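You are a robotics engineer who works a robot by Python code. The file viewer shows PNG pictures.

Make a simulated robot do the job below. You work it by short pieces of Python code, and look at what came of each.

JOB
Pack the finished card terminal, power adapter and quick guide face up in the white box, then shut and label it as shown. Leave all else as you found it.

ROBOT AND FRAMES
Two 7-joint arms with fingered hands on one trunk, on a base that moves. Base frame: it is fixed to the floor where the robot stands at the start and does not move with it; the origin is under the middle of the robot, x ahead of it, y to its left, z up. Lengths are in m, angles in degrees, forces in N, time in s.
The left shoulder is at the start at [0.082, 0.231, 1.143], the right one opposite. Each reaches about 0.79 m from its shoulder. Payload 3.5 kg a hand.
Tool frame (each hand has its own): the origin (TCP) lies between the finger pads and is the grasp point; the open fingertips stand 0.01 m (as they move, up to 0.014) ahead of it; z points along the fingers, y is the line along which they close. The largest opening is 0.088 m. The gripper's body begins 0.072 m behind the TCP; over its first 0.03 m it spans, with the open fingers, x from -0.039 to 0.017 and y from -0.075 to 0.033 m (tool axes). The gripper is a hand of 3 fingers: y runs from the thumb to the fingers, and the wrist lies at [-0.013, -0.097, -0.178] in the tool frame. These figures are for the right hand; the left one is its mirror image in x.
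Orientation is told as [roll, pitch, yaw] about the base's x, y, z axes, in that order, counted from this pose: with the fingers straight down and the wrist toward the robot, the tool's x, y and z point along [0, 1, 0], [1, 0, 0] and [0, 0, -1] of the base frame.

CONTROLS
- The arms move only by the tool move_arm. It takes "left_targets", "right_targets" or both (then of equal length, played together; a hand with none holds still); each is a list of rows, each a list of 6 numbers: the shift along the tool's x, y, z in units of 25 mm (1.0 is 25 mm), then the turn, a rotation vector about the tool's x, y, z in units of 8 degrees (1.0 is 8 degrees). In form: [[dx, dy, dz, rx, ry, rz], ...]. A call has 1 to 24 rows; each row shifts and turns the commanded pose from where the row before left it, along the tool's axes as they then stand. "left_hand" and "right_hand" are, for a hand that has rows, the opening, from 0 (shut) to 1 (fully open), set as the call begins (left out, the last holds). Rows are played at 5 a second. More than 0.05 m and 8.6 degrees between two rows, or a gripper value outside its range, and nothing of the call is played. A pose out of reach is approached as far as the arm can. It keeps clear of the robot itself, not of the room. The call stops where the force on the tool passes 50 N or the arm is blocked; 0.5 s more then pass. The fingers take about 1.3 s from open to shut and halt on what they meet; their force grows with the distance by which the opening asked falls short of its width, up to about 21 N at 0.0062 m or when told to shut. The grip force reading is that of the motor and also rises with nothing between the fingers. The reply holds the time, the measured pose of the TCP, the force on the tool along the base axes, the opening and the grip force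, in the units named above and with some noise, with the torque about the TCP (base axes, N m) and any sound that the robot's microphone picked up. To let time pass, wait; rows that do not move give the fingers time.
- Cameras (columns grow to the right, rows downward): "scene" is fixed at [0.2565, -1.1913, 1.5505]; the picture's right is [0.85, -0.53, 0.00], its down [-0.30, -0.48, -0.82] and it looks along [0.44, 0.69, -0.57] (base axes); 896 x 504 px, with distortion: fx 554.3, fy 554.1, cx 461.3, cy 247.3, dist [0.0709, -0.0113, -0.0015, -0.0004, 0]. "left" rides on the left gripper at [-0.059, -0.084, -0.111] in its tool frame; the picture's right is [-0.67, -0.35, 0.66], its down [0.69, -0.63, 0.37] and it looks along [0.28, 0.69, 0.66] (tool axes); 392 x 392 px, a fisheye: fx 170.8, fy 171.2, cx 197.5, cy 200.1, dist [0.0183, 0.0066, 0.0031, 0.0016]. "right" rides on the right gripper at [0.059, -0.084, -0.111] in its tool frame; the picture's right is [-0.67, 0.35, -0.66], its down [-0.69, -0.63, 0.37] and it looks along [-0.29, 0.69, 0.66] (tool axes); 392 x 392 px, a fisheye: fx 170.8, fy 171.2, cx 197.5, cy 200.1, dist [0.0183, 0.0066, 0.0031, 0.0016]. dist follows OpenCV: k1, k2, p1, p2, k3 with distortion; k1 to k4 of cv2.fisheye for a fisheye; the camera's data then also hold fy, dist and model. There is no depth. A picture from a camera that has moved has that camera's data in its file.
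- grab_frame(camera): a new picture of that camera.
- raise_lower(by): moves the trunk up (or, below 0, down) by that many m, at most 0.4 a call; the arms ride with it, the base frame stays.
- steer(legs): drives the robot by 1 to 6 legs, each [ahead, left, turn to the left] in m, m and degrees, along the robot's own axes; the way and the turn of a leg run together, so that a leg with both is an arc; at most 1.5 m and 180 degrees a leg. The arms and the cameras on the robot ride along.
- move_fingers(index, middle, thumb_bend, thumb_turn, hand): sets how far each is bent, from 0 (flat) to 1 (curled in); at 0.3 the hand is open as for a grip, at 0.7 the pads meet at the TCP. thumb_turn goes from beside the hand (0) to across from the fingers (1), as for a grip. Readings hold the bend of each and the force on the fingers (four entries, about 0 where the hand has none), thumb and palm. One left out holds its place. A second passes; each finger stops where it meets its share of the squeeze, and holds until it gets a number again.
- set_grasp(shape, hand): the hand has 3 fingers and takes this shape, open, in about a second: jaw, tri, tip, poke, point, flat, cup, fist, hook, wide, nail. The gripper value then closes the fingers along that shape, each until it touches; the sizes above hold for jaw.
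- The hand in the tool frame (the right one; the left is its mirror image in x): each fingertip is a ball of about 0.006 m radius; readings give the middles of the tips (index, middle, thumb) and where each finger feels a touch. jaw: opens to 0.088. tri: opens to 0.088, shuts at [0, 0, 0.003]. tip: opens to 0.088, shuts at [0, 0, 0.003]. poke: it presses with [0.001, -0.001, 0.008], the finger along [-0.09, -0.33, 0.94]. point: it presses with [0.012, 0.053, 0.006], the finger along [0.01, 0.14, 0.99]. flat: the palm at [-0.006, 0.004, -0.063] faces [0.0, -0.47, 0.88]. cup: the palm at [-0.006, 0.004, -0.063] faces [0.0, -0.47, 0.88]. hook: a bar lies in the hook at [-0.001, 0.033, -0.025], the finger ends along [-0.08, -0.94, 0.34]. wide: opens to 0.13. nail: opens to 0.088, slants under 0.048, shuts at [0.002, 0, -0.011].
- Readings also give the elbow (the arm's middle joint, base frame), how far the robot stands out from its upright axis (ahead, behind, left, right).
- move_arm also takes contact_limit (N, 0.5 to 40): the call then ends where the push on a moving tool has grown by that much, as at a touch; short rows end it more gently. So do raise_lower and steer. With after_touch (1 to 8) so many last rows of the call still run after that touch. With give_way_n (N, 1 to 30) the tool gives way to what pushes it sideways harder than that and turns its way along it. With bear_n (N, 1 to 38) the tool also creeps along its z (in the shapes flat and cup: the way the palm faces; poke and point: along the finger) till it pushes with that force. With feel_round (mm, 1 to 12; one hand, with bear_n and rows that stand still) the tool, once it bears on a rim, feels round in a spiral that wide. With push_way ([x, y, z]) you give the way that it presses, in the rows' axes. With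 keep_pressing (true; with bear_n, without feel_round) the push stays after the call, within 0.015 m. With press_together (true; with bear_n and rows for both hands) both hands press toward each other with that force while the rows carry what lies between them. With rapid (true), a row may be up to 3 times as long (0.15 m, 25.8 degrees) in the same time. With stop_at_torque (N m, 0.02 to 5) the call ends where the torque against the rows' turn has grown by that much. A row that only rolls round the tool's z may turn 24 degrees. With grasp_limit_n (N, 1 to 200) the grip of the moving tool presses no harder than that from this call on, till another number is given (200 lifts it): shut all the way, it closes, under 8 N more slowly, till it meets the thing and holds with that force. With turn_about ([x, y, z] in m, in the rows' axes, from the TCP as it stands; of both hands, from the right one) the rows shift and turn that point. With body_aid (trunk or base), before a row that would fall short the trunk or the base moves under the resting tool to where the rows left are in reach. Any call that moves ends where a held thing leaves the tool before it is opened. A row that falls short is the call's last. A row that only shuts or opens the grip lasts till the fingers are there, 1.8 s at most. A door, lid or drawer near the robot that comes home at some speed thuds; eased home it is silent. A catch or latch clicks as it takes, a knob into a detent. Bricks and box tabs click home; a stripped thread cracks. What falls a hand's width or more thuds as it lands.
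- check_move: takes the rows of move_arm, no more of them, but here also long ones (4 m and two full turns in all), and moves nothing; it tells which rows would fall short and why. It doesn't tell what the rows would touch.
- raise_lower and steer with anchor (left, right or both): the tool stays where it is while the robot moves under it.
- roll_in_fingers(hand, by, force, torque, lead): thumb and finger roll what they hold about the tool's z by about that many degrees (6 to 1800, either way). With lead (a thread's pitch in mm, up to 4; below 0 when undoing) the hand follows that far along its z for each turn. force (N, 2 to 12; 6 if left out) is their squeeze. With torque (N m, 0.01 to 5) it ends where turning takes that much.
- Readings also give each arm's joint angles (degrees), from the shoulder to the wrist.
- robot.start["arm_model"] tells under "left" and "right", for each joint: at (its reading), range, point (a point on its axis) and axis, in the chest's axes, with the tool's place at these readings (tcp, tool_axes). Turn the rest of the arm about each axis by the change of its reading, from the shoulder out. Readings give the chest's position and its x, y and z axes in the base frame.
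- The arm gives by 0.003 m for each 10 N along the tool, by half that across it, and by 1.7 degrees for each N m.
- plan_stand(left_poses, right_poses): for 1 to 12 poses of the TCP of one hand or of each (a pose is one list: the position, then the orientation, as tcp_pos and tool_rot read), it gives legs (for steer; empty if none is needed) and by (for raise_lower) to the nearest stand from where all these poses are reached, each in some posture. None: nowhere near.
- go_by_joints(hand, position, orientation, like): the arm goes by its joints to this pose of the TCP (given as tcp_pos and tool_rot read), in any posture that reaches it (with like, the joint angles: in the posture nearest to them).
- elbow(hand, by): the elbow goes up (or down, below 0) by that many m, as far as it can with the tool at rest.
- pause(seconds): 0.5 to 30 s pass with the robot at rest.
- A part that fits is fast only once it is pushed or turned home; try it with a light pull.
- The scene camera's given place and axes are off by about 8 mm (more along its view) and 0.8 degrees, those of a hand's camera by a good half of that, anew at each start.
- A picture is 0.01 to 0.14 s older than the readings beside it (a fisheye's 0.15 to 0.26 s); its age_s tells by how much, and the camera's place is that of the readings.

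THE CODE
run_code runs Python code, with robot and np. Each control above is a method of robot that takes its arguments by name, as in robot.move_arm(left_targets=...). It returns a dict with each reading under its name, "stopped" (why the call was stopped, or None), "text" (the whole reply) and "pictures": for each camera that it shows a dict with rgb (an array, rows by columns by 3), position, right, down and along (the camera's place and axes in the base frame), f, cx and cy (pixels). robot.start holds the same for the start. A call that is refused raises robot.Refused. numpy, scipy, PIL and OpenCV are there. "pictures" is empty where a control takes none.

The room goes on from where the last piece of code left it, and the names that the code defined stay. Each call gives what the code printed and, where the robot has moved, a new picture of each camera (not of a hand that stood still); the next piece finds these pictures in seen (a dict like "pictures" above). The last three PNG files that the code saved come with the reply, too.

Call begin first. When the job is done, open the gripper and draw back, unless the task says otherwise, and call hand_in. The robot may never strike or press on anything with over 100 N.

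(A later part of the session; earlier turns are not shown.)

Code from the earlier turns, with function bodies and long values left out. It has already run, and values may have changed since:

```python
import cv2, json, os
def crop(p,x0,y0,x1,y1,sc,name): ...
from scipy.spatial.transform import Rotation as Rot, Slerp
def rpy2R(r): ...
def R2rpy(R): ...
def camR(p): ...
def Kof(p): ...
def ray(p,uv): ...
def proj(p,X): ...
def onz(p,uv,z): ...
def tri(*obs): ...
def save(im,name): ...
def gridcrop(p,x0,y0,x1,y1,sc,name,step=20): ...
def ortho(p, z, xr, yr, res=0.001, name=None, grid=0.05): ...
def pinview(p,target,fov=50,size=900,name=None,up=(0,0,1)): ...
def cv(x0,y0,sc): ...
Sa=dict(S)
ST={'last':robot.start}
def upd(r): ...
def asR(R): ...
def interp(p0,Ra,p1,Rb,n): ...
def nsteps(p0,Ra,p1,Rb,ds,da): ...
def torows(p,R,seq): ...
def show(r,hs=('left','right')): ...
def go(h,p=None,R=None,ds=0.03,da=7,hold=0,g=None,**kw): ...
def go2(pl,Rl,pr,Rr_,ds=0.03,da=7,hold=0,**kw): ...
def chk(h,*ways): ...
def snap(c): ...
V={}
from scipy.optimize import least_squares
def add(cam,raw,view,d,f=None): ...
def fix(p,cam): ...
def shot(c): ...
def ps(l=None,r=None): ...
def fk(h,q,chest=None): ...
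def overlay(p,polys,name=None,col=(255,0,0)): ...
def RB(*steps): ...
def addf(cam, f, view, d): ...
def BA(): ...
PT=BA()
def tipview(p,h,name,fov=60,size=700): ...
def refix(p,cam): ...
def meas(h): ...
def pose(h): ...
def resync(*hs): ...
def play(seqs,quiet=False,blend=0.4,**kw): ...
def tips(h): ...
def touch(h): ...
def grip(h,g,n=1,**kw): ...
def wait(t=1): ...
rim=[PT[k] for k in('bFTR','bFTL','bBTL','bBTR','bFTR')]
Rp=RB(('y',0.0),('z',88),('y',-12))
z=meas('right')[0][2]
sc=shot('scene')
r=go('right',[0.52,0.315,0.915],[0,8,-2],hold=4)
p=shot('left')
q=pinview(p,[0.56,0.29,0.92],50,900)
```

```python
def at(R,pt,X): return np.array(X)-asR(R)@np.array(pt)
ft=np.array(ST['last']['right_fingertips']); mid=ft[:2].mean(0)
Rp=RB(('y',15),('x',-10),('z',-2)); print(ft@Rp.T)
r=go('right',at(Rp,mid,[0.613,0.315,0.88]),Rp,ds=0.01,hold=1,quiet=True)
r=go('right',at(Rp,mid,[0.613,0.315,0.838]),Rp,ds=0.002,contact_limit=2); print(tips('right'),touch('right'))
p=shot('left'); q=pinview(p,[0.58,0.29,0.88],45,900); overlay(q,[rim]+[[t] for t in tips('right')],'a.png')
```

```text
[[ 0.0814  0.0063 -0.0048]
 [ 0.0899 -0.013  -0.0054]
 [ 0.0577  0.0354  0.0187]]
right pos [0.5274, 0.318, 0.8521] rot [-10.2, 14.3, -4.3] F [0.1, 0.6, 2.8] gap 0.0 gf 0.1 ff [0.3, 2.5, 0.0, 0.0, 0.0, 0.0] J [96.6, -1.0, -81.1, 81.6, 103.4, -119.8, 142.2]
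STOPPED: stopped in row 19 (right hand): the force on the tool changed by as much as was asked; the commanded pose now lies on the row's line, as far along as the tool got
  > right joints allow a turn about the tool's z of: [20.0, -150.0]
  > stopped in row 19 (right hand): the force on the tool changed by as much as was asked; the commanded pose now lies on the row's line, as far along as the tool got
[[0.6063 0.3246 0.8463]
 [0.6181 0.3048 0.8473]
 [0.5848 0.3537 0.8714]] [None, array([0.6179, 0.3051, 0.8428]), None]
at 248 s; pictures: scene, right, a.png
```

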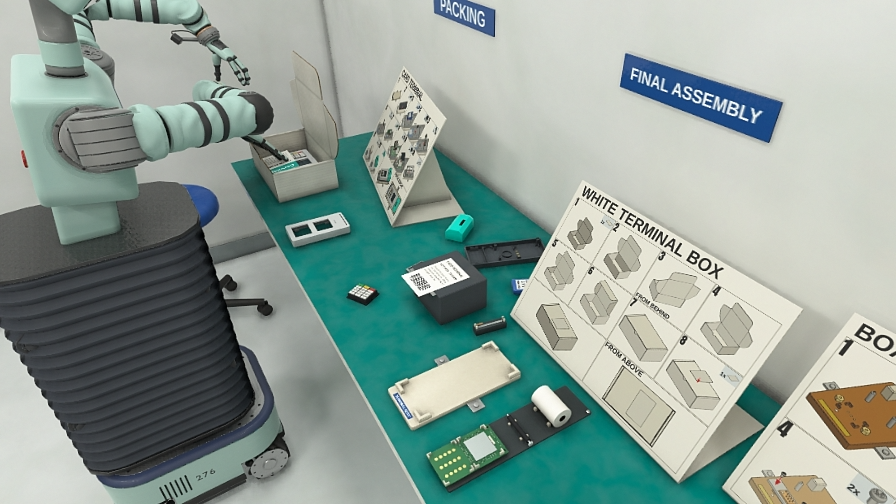

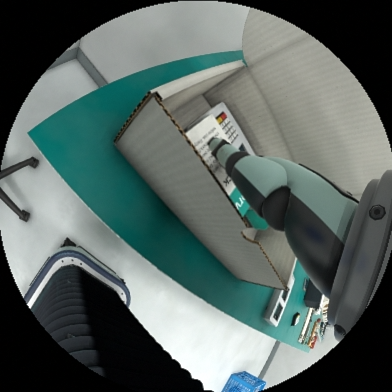

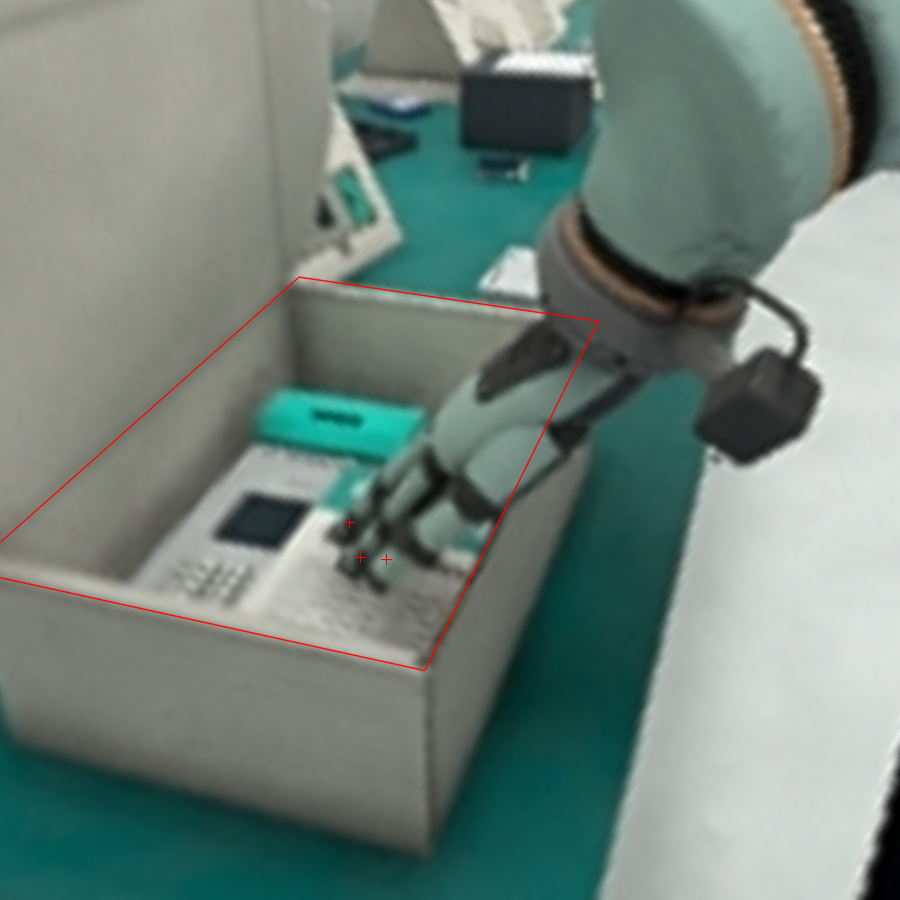

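```python
def dn(h): 
    return [float(v) for v in pose(h)[1].T@np.array([0,0,-1.])]
p0=pose('right')[0]
r=go('right',p0+[0.02,-0.0007,0.001],None,ds=0.002,hold=1,bear_n=2.5,push_way=dn('right')); print(tips('right'),touch('right'))
p=shot('left'); q=pinview(p,[0.58,0.29,0.88],45,900); overlay(q,[rim]+[[t] for t in tips('right')],'a.png')
```

```text
right pos [0.5466, 0.3184, 0.852] rot [-10.2, 14.1, -4.5] F [0.1, -1.0, 1.7] gap 0.0 gf 0.2 ff [0.0, 2.3, 0.1, 0.0, 0.0, 0.0] J [96.1, -0.7, -80.0, 78.3, 101.8, -118.8, 137.9]
  > right joints allow a turn about the tool's z of: [20.0, -140.0]
[[0.6309 0.3254 0.8504]
 [0.6365 0.3061 0.848 ]
 [0.604  0.3539 0.8715]] [None, array([0.6364, 0.3058, 0.8438]), None]
at 251 s; pictures: scene, right, a.png
```

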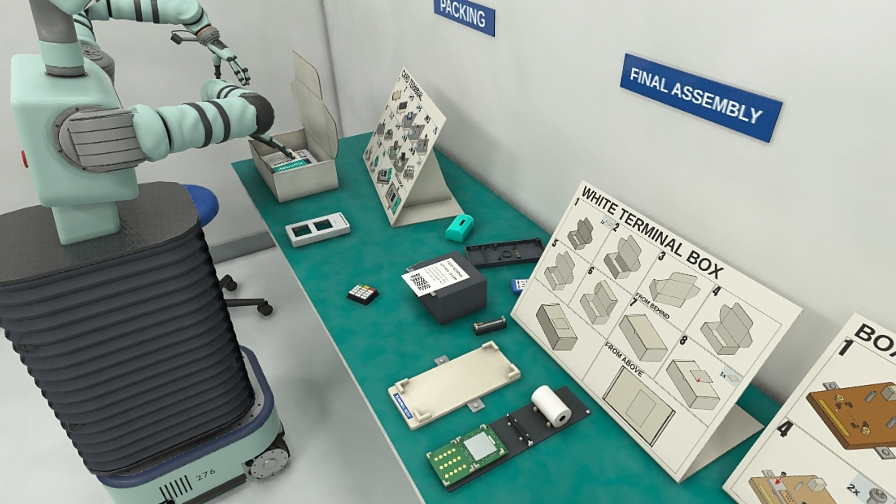

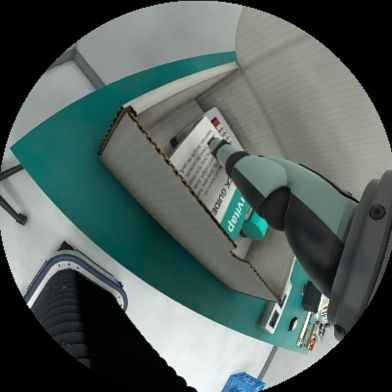

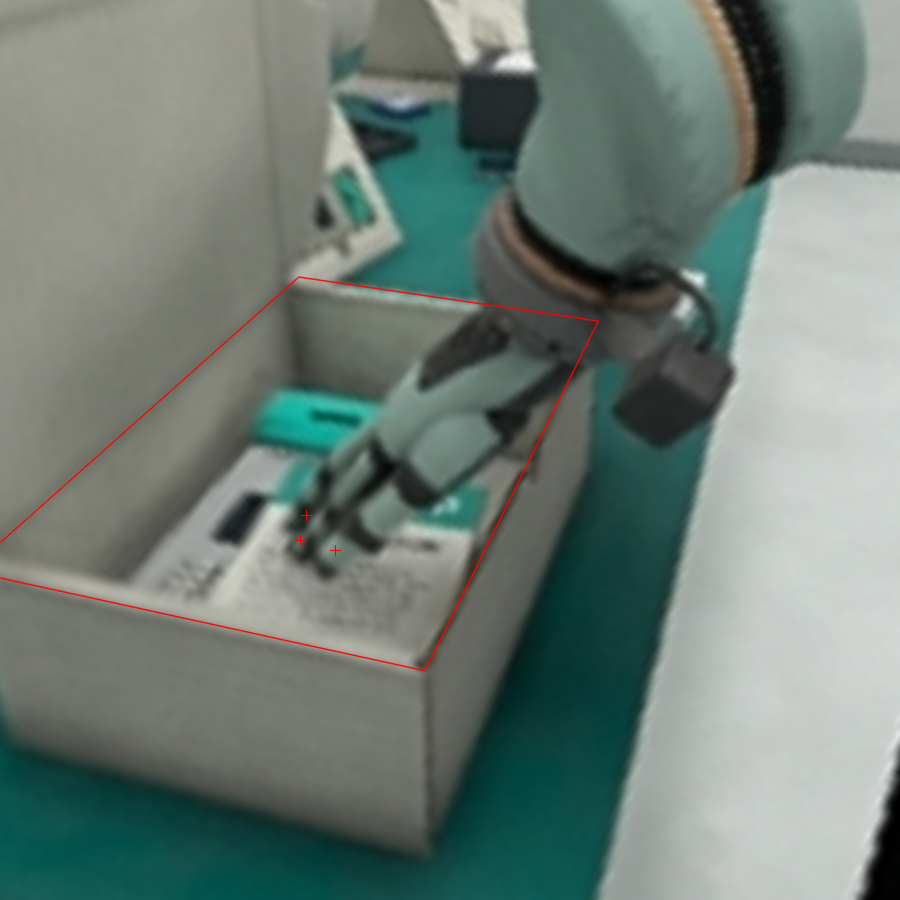

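```python
p0=pose('right')[0]
r=go('right',p0+[0.036,-0.001,0.0],None,ds=0.002,hold=1,bear_n=2.5,push_way=dn('right')); print(tips('right'),touch('right'))
r=go('right',pose('right')[0]+[0,0,0.02],None,ds=0.004,quiet=True)
r=go('right',[0.53,0.26,0.95],[0,15,10],ds=0.02,quiet=True)
r=upd(robot.set_grasp(shape='jaw',hand='right'))
r=go('right',[0.61,0.21,0.95],[0,0,35],hold=3)
p=shot('right'); V['k2']=p; ortho(p,0.843,(0.52,0.74),(0.13,0.43),0.0004,'a.png',0.02)
p=shot('left'); q=pinview(p,[0.62,0.29,0.86],40,900); overlay(q,[rim],'b.png')
```

```text
right pos [0.5811, 0.3177, 0.8535] rot [-10.2, 14.4, -4.5] F [-0.7, -1.2, 2.1] gap 0.0 gf 0.1 ff [0.0, 2.0, 0.1, 0.1, 0.0, 0.0] J [95.2, -1.0, -78.1, 71.0, 98.2, -116.0, 129.1]
  > right joints allow a turn about the tool's z of: [20.0, -130.0]
[[0.6655 0.3248 0.8516]
 [0.6722 0.3047 0.8489]
 [0.6386 0.3532 0.8727]] [None, array([0.6716, 0.3049, 0.845 ]), None]
right pos [0.6111, 0.21, 0.9482] rot [-0.3, 0.2, 34.9] F [-1.0, 0.7, 0.2] gap 0.0834 gf 0.2 ff [0.0, 0.0, 0.1, 0.1, 0.1, 0.0] J [78.7, 31.4, -56.5, 113.1, 80.7, -102.1, 85.8]
  > right joints allow a turn about the tool's z of: [60.0, -130.0]
at 261 s; pictures: scene, right, a.png, b.png
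```

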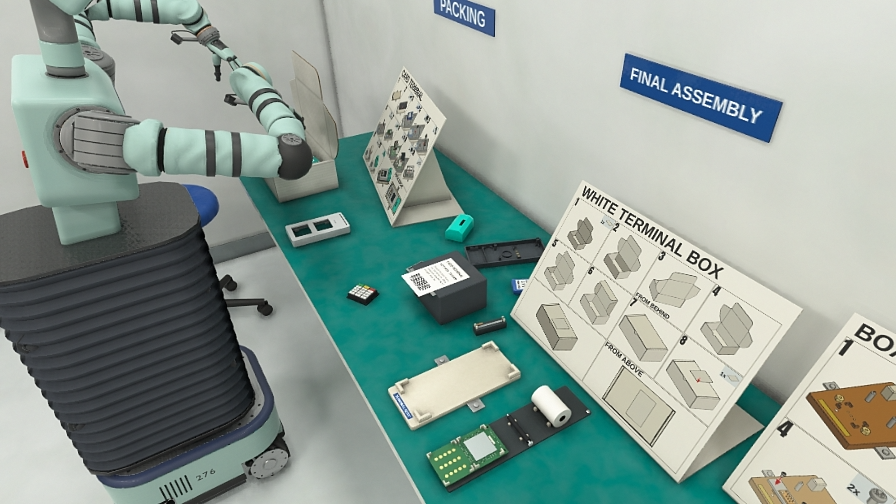

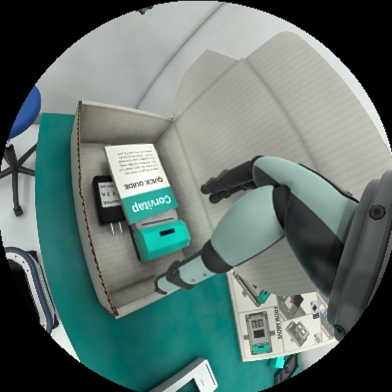

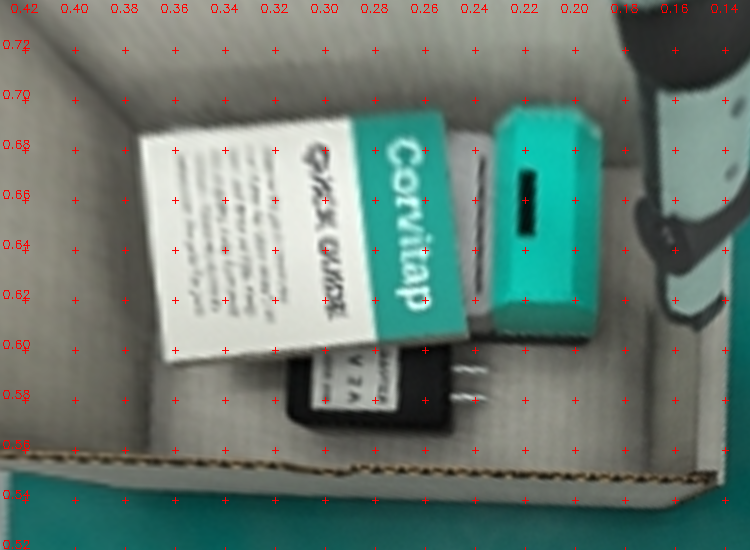

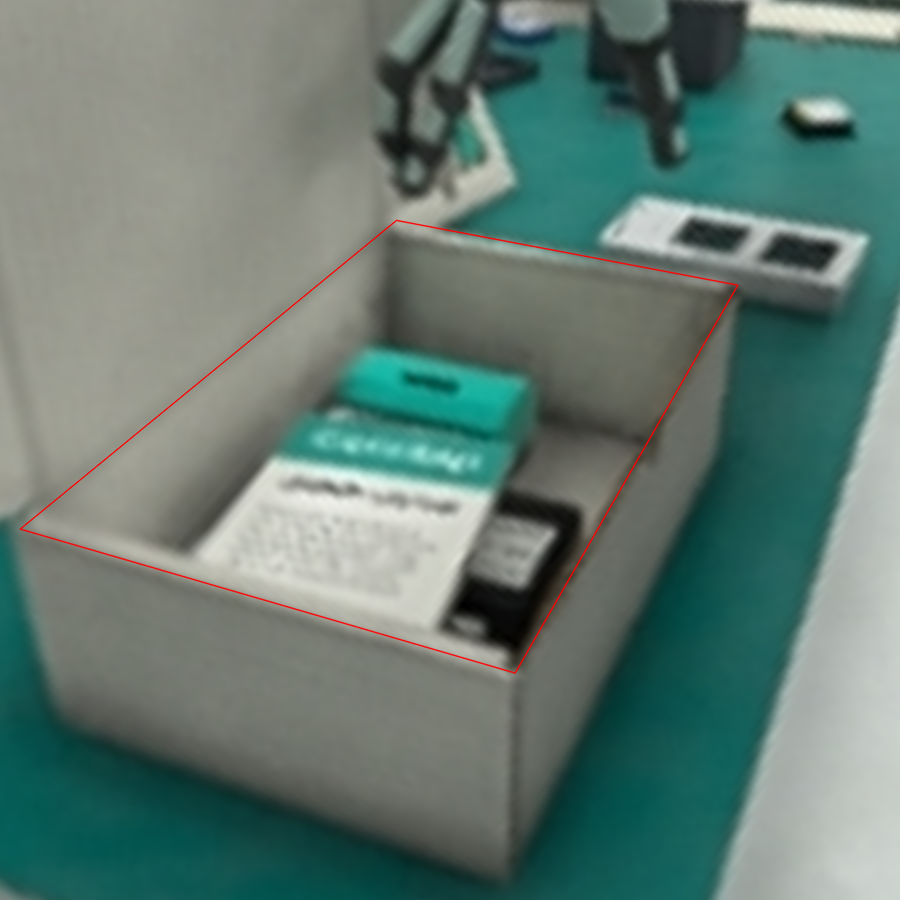

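```python
yawB=-2.2
Rz=Rot.from_euler('z',yawB,degrees=True).as_matrix()
H=np.array([0.7085,0.279,0.881])
def B(x,y,z): return H+Rz@np.array([x,y,z])     # box frame: origin hinge middle, x back, y left, z up
def toB(X): return (np.array(X)-H)@Rz
for k in('bFTR','bFTL','bBTL','bBTR','cL','cR','fR','bFBL','bFBR'): print(k,toB(PT[k]))
def planeview(p,O,ex,ey,xr,yr,res=0.0005,grid=0.02):
    xs=np.arange(xr[0],xr[1],res); ys=np.arange(yr[1],yr[0],-res)
    X=O+xs[None,:,None]*ex+ys[:,None,None]*ey
    uv=proj(p,X).astype(np.float32); im=cv2.remap(p['rgb'],uv[...,0],uv[...,1],cv2.INTER_CUBIC).copy()
    for x in np.arange(np.ceil(xr[0]/grid)*grid,xr[1],grid):
        u=int(round((x-xr[0])/res)); cv2.putText(im,'%d'%round(x*1000),(u-12,12),0,.4,(255,0,0),1)
        for y in np.arange(np.ceil(yr[0]/grid)*grid,yr[1],grid):
            v=int(round((yr[1]-y)/res)); cv2.drawMarker(im,(u,v),(255,0,0),cv2.MARKER_CROSS,5,1)
    for y in np.arange(np.ceil(yr[0]/grid)*grid,yr[1],grid): cv2.putText(im,'%d'%round(y*1000),(2,int(round((yr[1]-y)/res))+4),0,.4,(255,0,0),1)
    return im
save(planeview(V['k2'],H,-Rz[:,1],np.array([0,0,1.]),(-0.22,0.22),(-0.03,0.26),0.0004),'a.png')
save(planeview(fix(V['l2'],'left'),H,-Rz[:,1],np.array([0,0,1.]),(-0.22,0.22),(-0.03,0.26),0.0004),'b.png')
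p=shot('left'); ortho(p,0.05,(-0.2,0.8),(0.1,1.3),0.0012,'c.png',0.1)
Sf=fix(Sa,'scene'); print(onz(Sf,(222,262),0),onz(Sf,(272,249),0))
```

```text
bFTR [-0.1607 -0.1279  0.0001]
bFTL [-0.1611  0.1276 -0.0003]
bBTL [ 0.0011  0.1289 -0.0017]
bBTR [-0.     -0.1304  0.001 ]
cL [0.0003 0.1146 0.16  ]
cR [ 0.0011 -0.1135  0.1603]
fR [ 0.0029 -0.1895  0.1265]
bFBL [-0.1632  0.1268 -0.083 ]
bFBR [-0.1629 -0.1289 -0.0825]
[0.4459 1.1964 0.    ] [0.6714 1.1722 0.    ]
at 261 s; pictures: a.png, b.png, c.png
```

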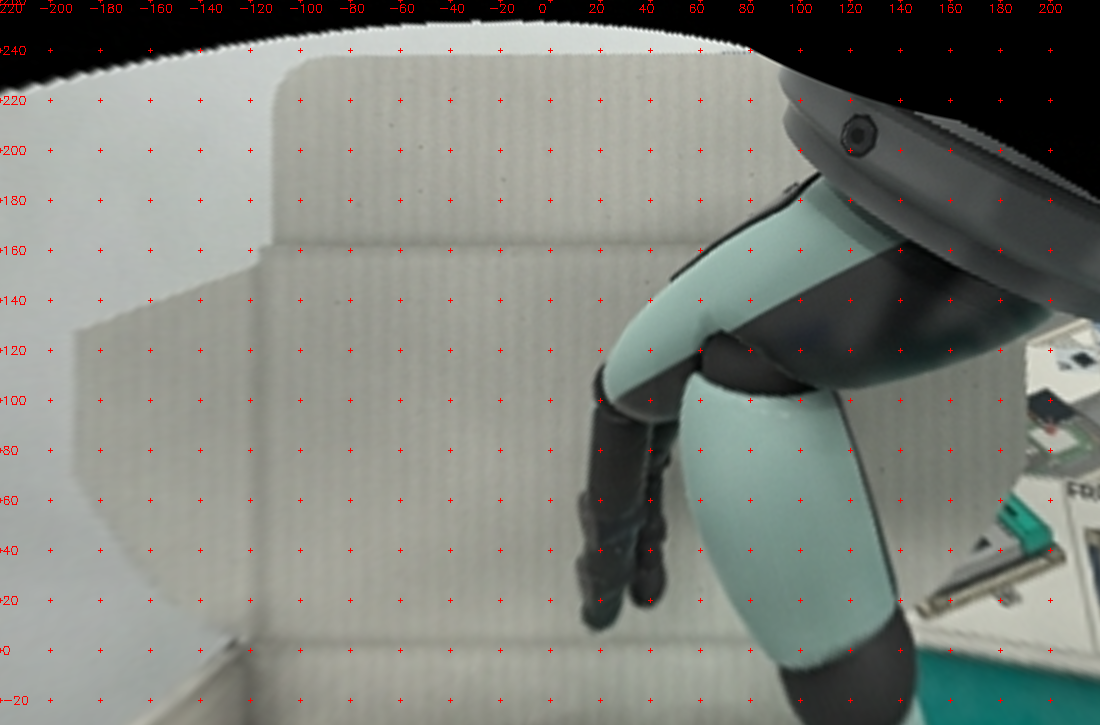

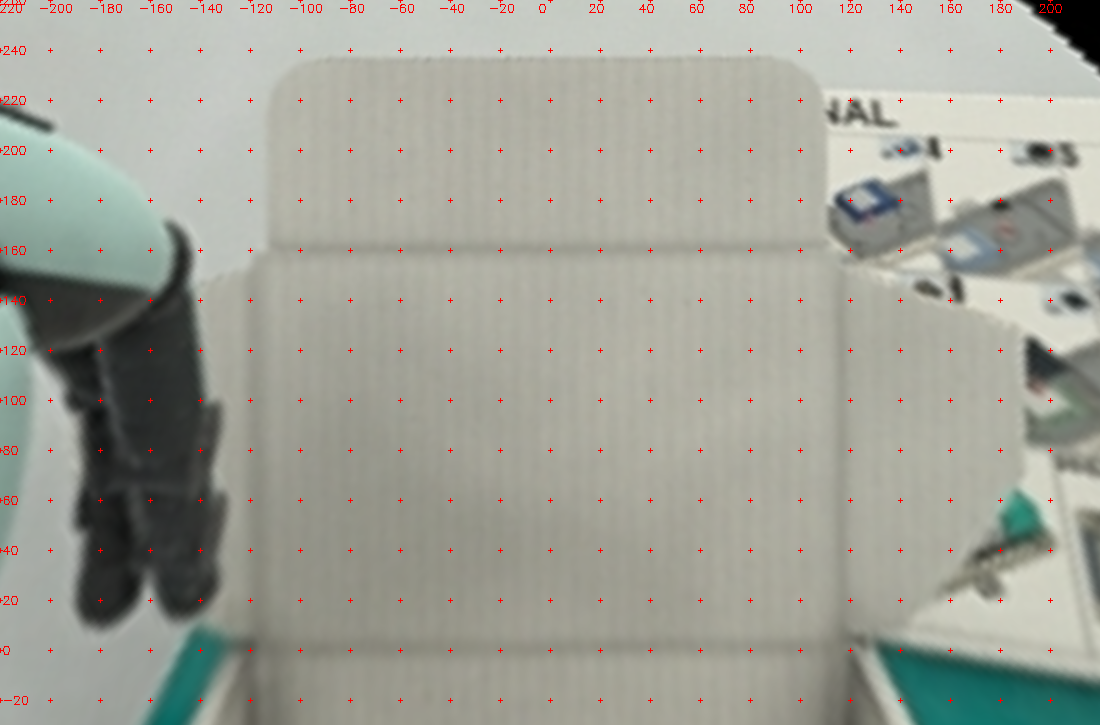

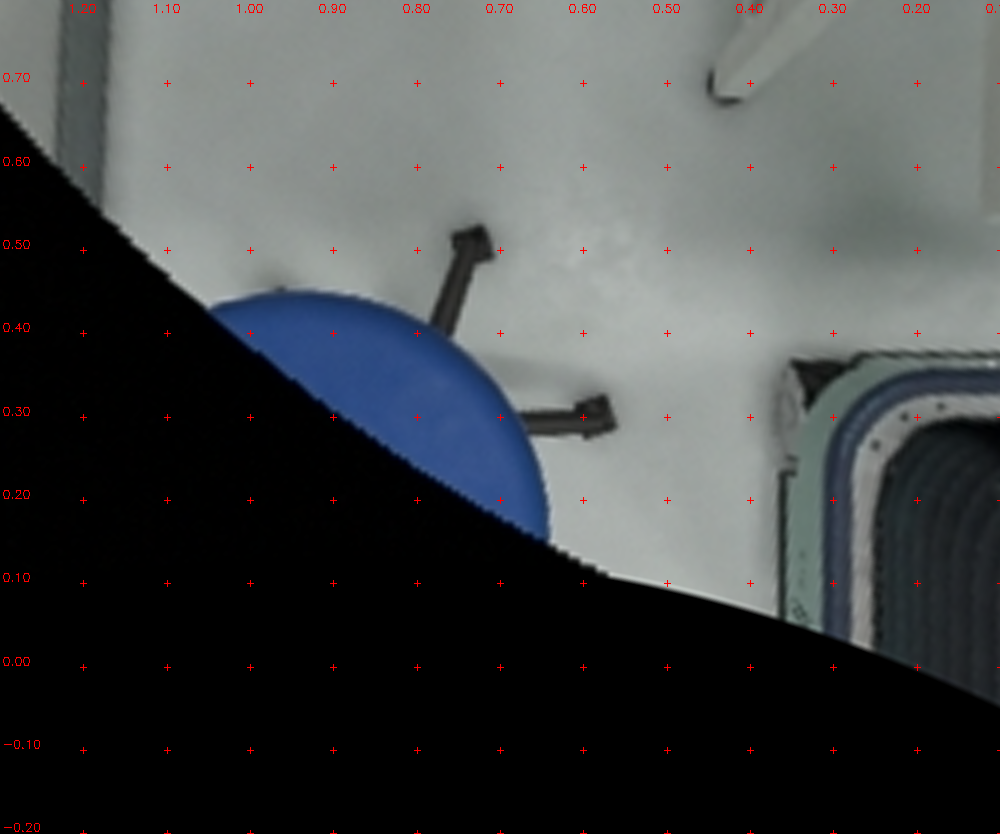

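```python
r=go('right',[0.55,0.0,1.0],[0,0,70],quiet=True)
r=upd(robot.steer(legs=[[0,0.10,0]])); resync(); print(r['robot x, y, heading'],r['stopped'])
r=go('right',[0.58,-0.06,1.0],[0,0,88],quiet=True)
upd(robot.set_grasp(shape='flat',hand='right')); r=wait(1); print(r['right_fingertips'])
FT={'right':np.array(r['right_fingertips'])}
def flap_pose(h,phi,R,rr=0.052,zz=0.098,gap=0.0):
    s=-1 if h=='right' else 1; a=np.radians(phi)
    d=Rz@np.array([-np.sin(a),s*np.cos(a),0]); n=Rz@np.array([np.cos(a),s*np.sin(a),0])
    T=FT[h][:2]@R.T; m=T.mean(0); off=-((T-m)@n).min()+0.0075+gap
    return B(0,s*0.1145,zz)+rr*d+off*n-m
RF={'right':rpy2R([0,0,88]),'left':rpy2R([0,0,-92])}
print([flap_pose('right',a,RF['right']) for a in(0,45,90,140)])
chk('right',*[(flap_pose('right',a,RF['right']),RF['right']) for a in(0,45,90,140)])
r=go('left',[0.52,0.50,1.04],[0,0,-35],hold=2)
p0=flap_pose('right',0,RF['right'],gap=0.012)
r=go('right',p0+[0,-0.07,0],RF['right'],ds=0.02,quiet=True)
r=go('right',p0,RF['right'],ds=0.008,hold=2); print(toB(tips('right')))
p=shot('left'); q=pinview(p,B(-0.03,0,0.07),60,900); overlay(q,[rim]+[[t] for t in tips('right')],'a.png')
p=shot('right'); q=pinview(p,B(-0.03,-0.115,0.07),90,900); overlay(q,[rim]+[[t] for t in tips('right')],'b.png')
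```

```text
[0.1511, 0.2648, -0.3] None
[[0.0096, 0.0811, -0.0206], [-0.0092, 0.0886, -0.0172], [0.0339, 0.0464, -0.0396]]
[array([0.7162, 0.0272, 0.9601]), array([0.671 , 0.036 , 0.9601]), array([0.6489, 0.0705, 0.9601]), array([0.6559, 0.1104, 0.9601])]
every row is in reach
right fingertips at the last pose, as now bent (base frame): [[0.65, 0.192, 0.981], [0.669, 0.199, 0.977], [0.624, 0.159, 1.0]]
left pos [0.5182, 0.5011, 1.0421] rot [0.3, 0.2, -35.3] F [-0.6, -0.6, 0.2] gap 0.0876 gf 0.0 ff [0.1, 0.0, 0.1, 0.1, 0.0, 0.1] J [82.1, 112.2, -57.2, 144.6, 114.1, -58.2, 41.0]
  > left joints allow a turn about the tool's z of: [70.0, 0.0]
right pos [0.7282, 0.027, 0.9604] rot [-0.1, 0.1, 88.0] F [-0.6, 0.0, -0.2] gap 0.0806 gf 0.1 ff [0.0, 0.0, 0.0, 0.0, 0.1, 0.0] J [67.3, 50.9, -30.1, 69.8, 134.9, -111.5, -24.8]
  > right joints allow a turn about the tool's z of: [150.0, -40.0]
[[ 0.0194 -0.17    0.0998]
 [ 0.0382 -0.1624  0.0965]
 [-0.0048 -0.2047  0.1189]]
at 277 s; pictures: scene, right, left, a.png, b.png
```

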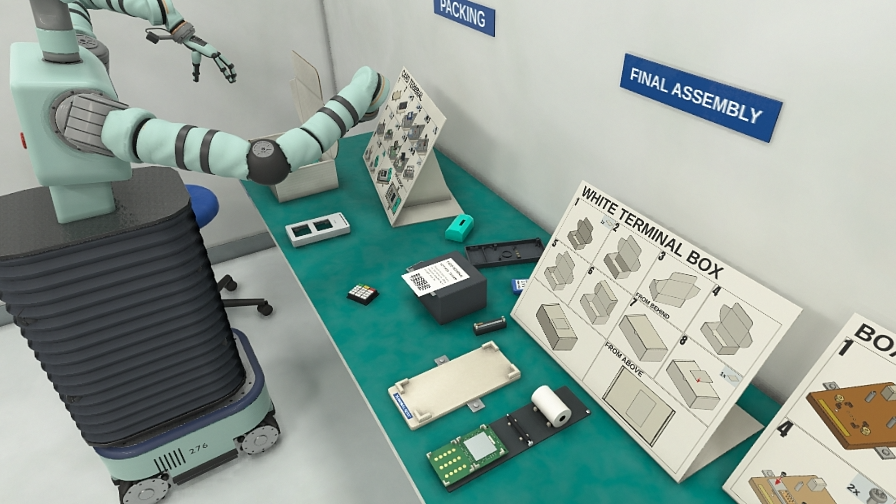

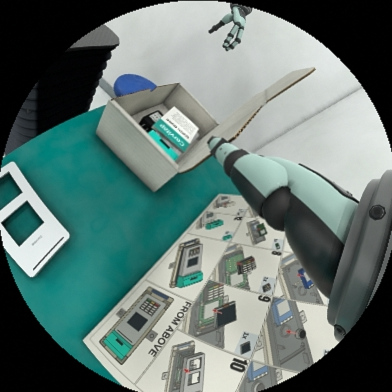

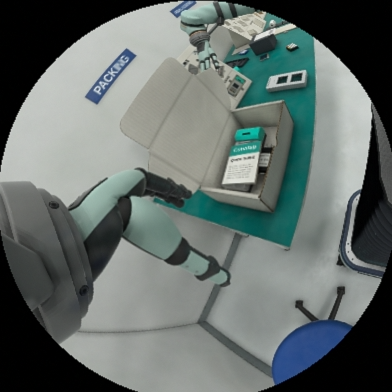

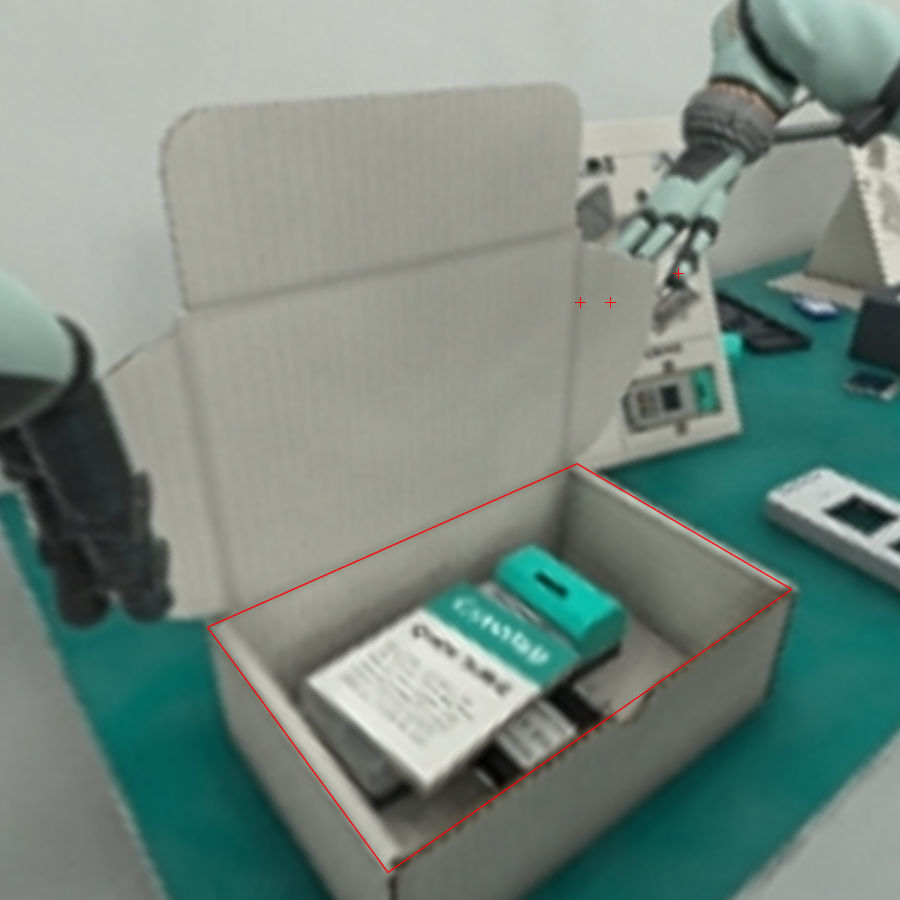

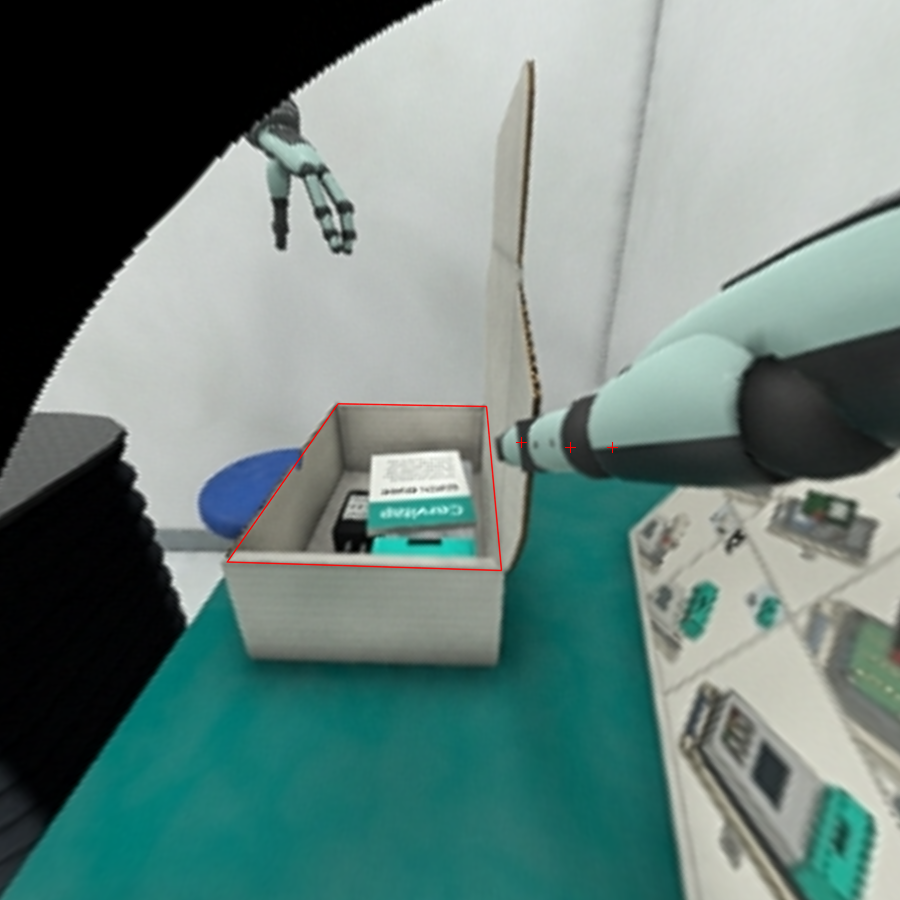

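```python
def lidpolys(th=90,fr=0,fl=0,ft=0):
    t=np.radians(th); e=np.array([-np.cos(t),0,np.sin(t)]); n=np.array([-np.sin(t),0,-np.cos(t)]); y=np.array([0,1.,0])  # n: inner normal
    P=[[ -0.1145*y, -0.1145*y+0.16*e, 0.1145*y+0.16*e, 0.1145*y]]
    for s,f in((-1,fr),(1,fl)):
        d=s*y*np.cos(np.radians(f))+n*np.sin(np.radians(f))
        P.append([s*0.1145*y+a*d+b*e for a,b in((0,.155),(.075,.127),(.075,.07),(.05,.03),(.025,.01),(0,.005))])
    d=e*np.cos(np.radians(ft))+n*np.sin(np.radians(ft))
    P.append([0.16*e+a*y+b*d for a,b in((-.111,0),(-.111,.06),(-.094,.077),(.094,.077),(.111,.06),(.111,0))])
    return [[B(*x) for x in p] for p in P]
def sweep(hs,a0,a1,step=4,**kw):
    A=np.linspace(a0,a1,max(2,int(abs(a1-a0)/step)+1))
    return play({h:[(flap_pose(h,a,RF[h]),RF[h]) for a in list(A)+[a1]*3] for h in hs},**kw)
def views(model,fovl=60,fovr=90):
    p=shot('left'); V['L']=p; q=pinview(p,B(-0.05,0,0.06),fovl,900); overlay(q,[rim]+lidpolys(*model),'a.png'); V['Lp']=q
    p=shot('right'); V['R']=p; q=pinview(p,B(-0.05,-0.08,0.06),fovr,900); overlay(q,[rim]+lidpolys(*model),'b.png'); V['Rp']=q
r=go('right',flap_pose('right',0,RF['right']),RF['right'],ds=0.004,quiet=True)
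r=sweep(['right'],0,45,contact_limit=5); print(r.get('right_mean force'),touch('right'))
views((90,45,0,0))
```

```text
right pos [0.6731, 0.0373, 0.9589] rot [0.0, 0.0, 87.7] F [2.3, -0.4, 1.2] gap 0.0 gf 0.1 ff [2.0, 0.0, 0.0, 0.1, 0.1, 0.0] J [58.9, 57.8, -27.9, 89.2, 135.1, -105.5, -17.9]
  > right joints allow a turn about the tool's z of: [140.0, -40.0]
[2.0, -0.59, 0.47] [array([0.6627, 0.1234, 0.9787]), None, None]
at 281 s; pictures: scene, right, a.png, b.png
```

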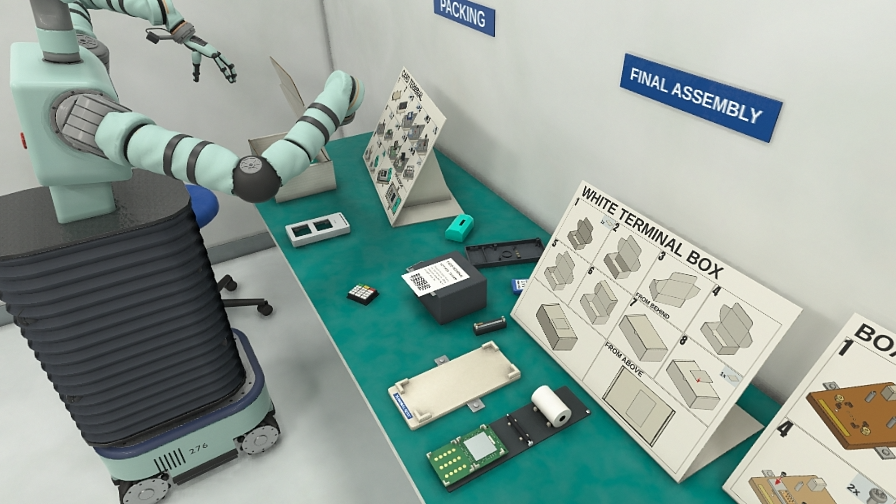

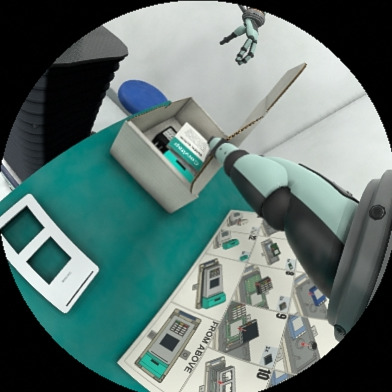

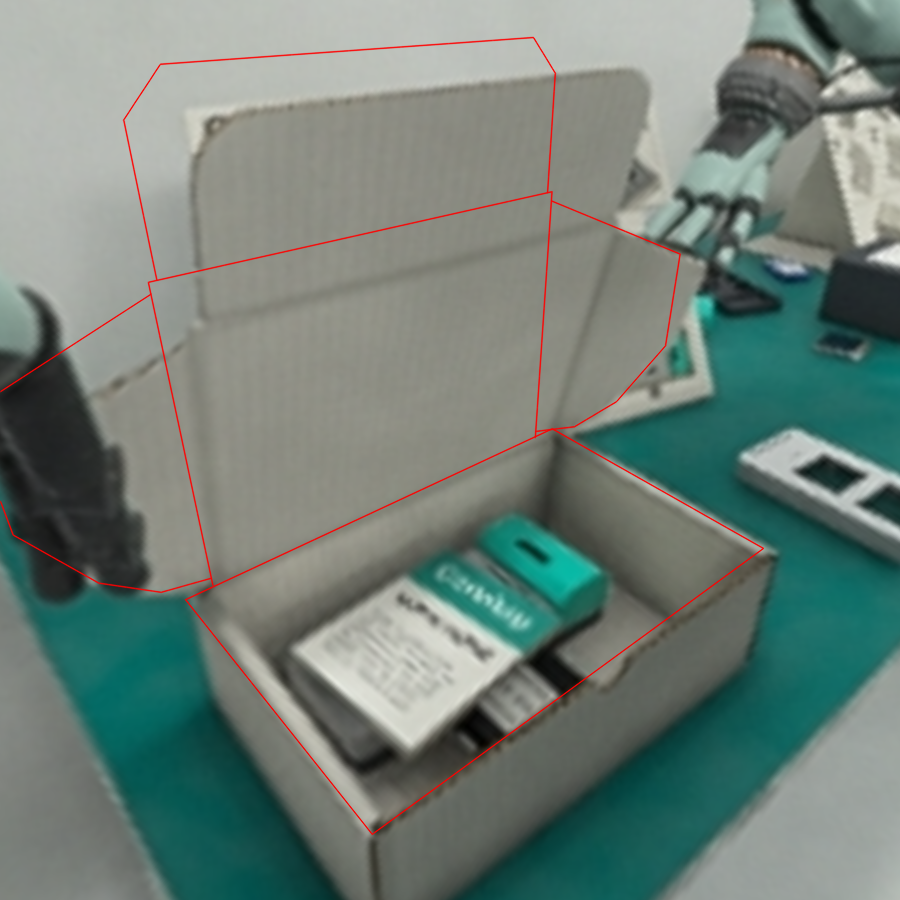

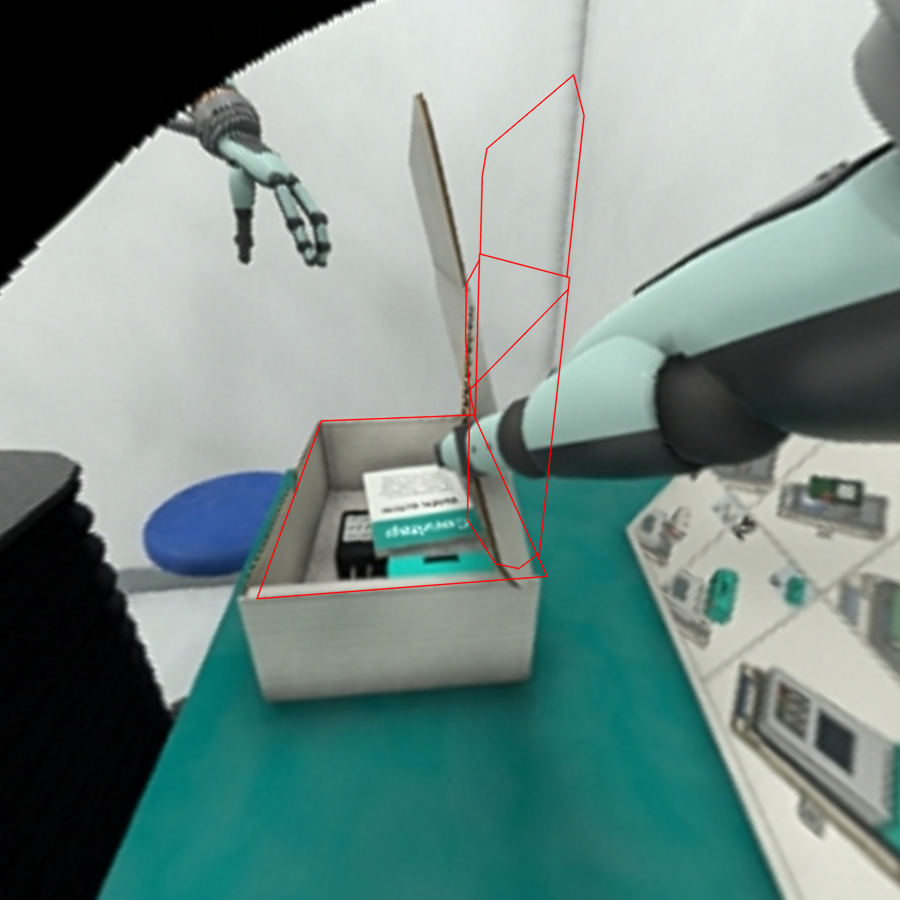

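```python
V['t1L'],V['t1R']=V['L'],V['R']
r=sweep(['right'],45,0,quiet=True)
p0=flap_pose('right',0,RF['right'],gap=0.012)
r=go('right',p0,RF['right'],ds=0.005,quiet=True)
r=go('right',p0+[0,-0.05,0],RF['right'],ds=0.01,quiet=True)
r=go('right',[0.64,-0.02,0.98],RF['right'],ds=0.02,hold=3)
views((90,0,0,0))
```

```text
right pos [0.6397, -0.0201, 0.9816] rot [0.0, 0.0, 88.0] F [0.1, -0.6, -0.3] gap 0.0 gf 0.1 ff [0.0, 0.0, 0.1, 0.0, 0.1, 0.0] J [53.0, 67.3, -22.2, 93.1, 143.9, -109.0, -19.8]
  > right joints allow a turn about the tool's z of: [150.0, -30.0]
at 289 s; pictures: scene, right, a.png, b.png
```

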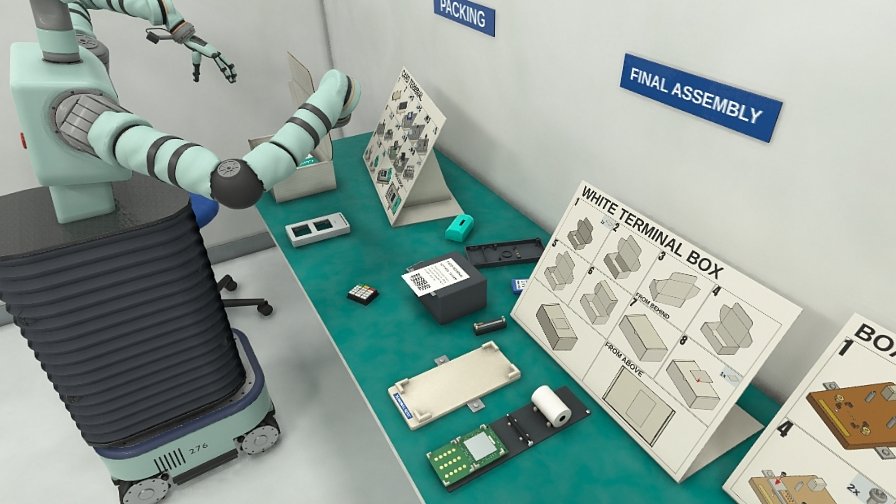

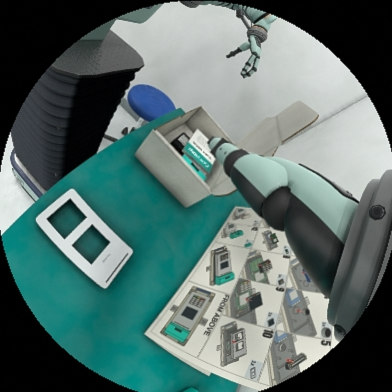

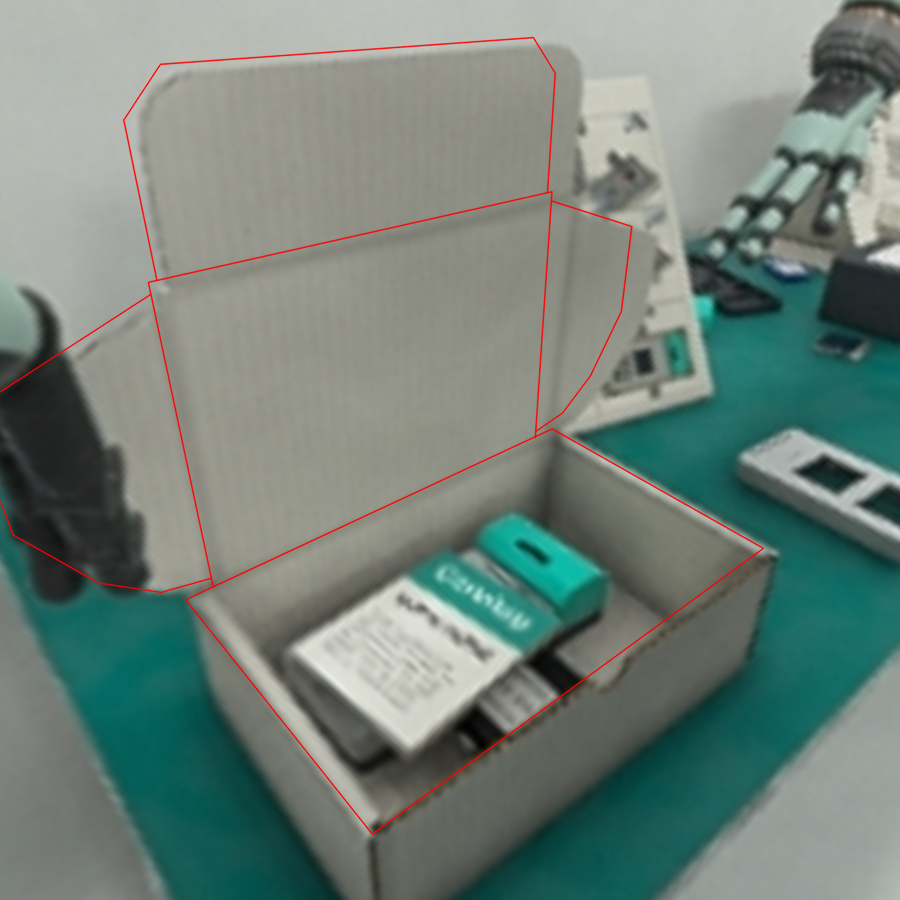

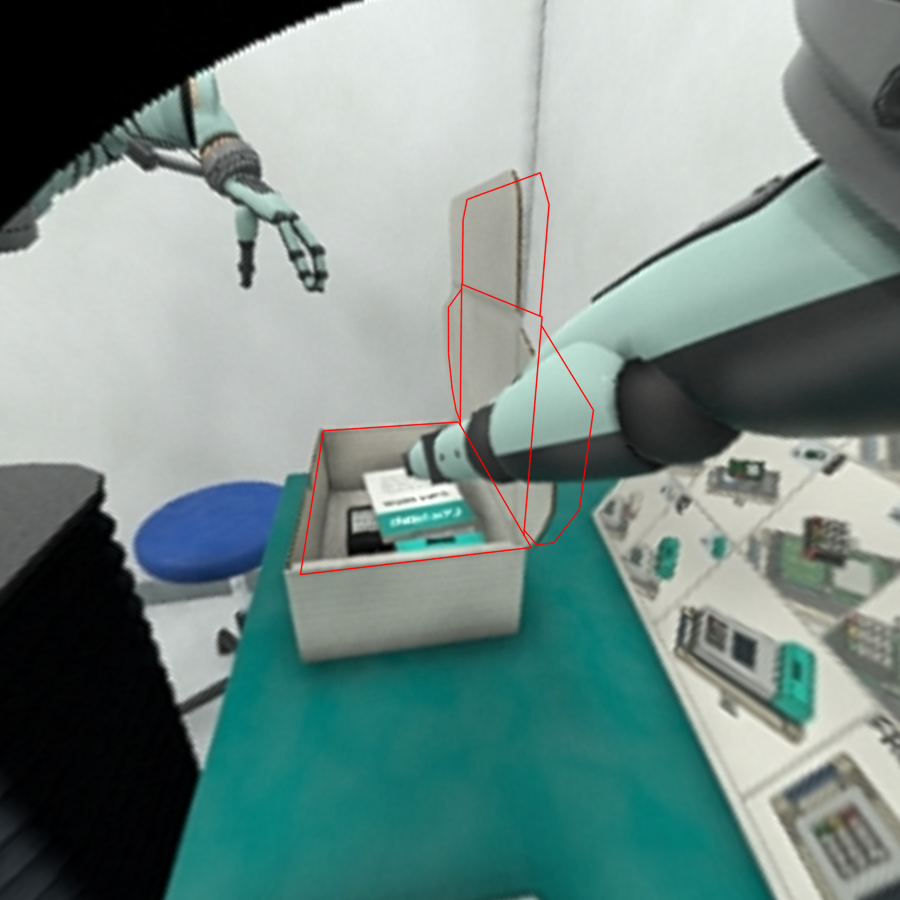

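```python
BS=dict(x=0.7085,y=0.279,yaw=-2.2,th=90,fr=0,fl=0,ft=0)
def setB(s):
    global H,Rz,rim
    H=np.array([s['x'],s['y'],0.882]); Rz=Rot.from_euler('z',s['yaw'],degrees=True).as_matrix()
    rim=[B(-.161,-.128,0),B(-.161,.128,0),B(0,.129,0),B(0,-.129,0),B(-.161,-.128,0)]
def mpts(s):
    t=np.radians(s['th']); e=np.array([-np.cos(t),0,np.sin(t)]); n=np.array([-np.sin(t),0,-np.cos(t)]); y=np.array([0,1.,0])
    M=dict(FTR=[-.161,-.128,0],FTL=[-.161,.128,0],BTL=[0,.129,0],BTR=[0,-.129,0],FBR=[-.162,-.128,-.082],FBL=[-.162,.128,-.082],BBR=[0,-.129,-.082],BBL=[0,.129,-.082],cL=.1145*y+.16*e,cR=-.1145*y+.16*e)
    for k,sg,f in(('R',-1,s['fr']),('L',1,s['fl'])):
        d=sg*y*np.cos(np.radians(f))+n*np.sin(np.radians(f)); M['f'+k]=sg*.1145*y+.075*d+.127*e; M['g'+k]=sg*.1145*y+.075*d+.07*e
    d=e*np.cos(np.radians(s['ft']))+n*np.sin(np.radians(s['ft']))
    M['tR']=.16*e-.105*y+.071*d; M['tL']=.16*e+.105*y+.071*d
    R=Rot.from_euler('z',s['yaw'],degrees=True).as_matrix()
    return {k:np.array([s['x'],s['y'],0.882])+R@np.array(v) for k,v in M.items()}
def fitB(obs,free=('x','y','yaw','th','fr','fl','ft'),commit=True):
    sc={k:(0.02 if k in'xy' else 10 if k=='yaw' else 60) for k in BS}
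    def mk(x): s=dict(BS); s.update({k:BS[k]+v*sc[k] for k,v in zip(free,x)}); return s
    def res(x):
        M=mpts(mk(x)); o=[]
        for view,d in obs:
            for k,uv in d.items(): o+=list(np.cross(M[k]-view['position'],ray(view,uv))/0.001)
        return np.r_[o,x*0.3]
    so=least_squares(res,np.zeros(len(free)),loss='soft_l1',f_scale=1.5); s=mk(so.x)
    e=np.linalg.norm(so.fun[:-len(free)].reshape(-1,3),axis=1)
    print({k:round(float(v),4 if k in'xy' else 1) for k,v in s.items()},'res mm',e.round(1))
    if commit: BS.update(s); setB(BS)
    return s
q1=pinview(V['t1R'],B(-0.05,-0.08,0.06),90,900)
fitB([(V['Lp'],dict(cL=(192,323),cR=(620,222),fR=(702,262),FTR=(778,553),FTL=(374,833),FBR=(748,664),tR=(644,74),tL=(208,121))),(q1,dict(FTR=(239,596),BTR=(542,577),FBR=(267,700),BBR=(531,677),FTL=(320,421),fR=(466,396),cR=(467,285)))],commit=False)
fitB([(V['Lp'],dict(cL=(160,286),cR=(572,200),fR=(652,236),FTR=(778,553),FTL=(374,833),FBR=(748,664),tR=(574,51),tL=(157,85))),(V['Rp'],dict(FTR=(286,570),BTR=(525,547),FBR=(303,661),BBR=(517,632),FTL=(319,430),cR=(521,314)))])
```

```text
{'x': 0.7044, 'y': 0.2761, 'yaw': -3.4, 'th': 75.3, 'fr': 13.1, 'fl': 0.0, 'ft': -3.9} res mm [ 2.9  3.1  2.2  1.6  0.8  1.6  0.7  0.2  2.4  3.4  1.1  3.5  2.  12.   1.7]
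{'x': 0.7031, 'y': 0.2775, 'yaw': -2.9, 'th': 87.5, 'fr': 2.2, 'fl': 0.0, 'ft': -0.1} res mm [0.9 3.1 3.5 1.4 2.4 1.2 0.7 1.5 3.2 2.6 0.9 1.8 1.  1.2]
at 289 s; pictures: none, as the robot has not moved
```

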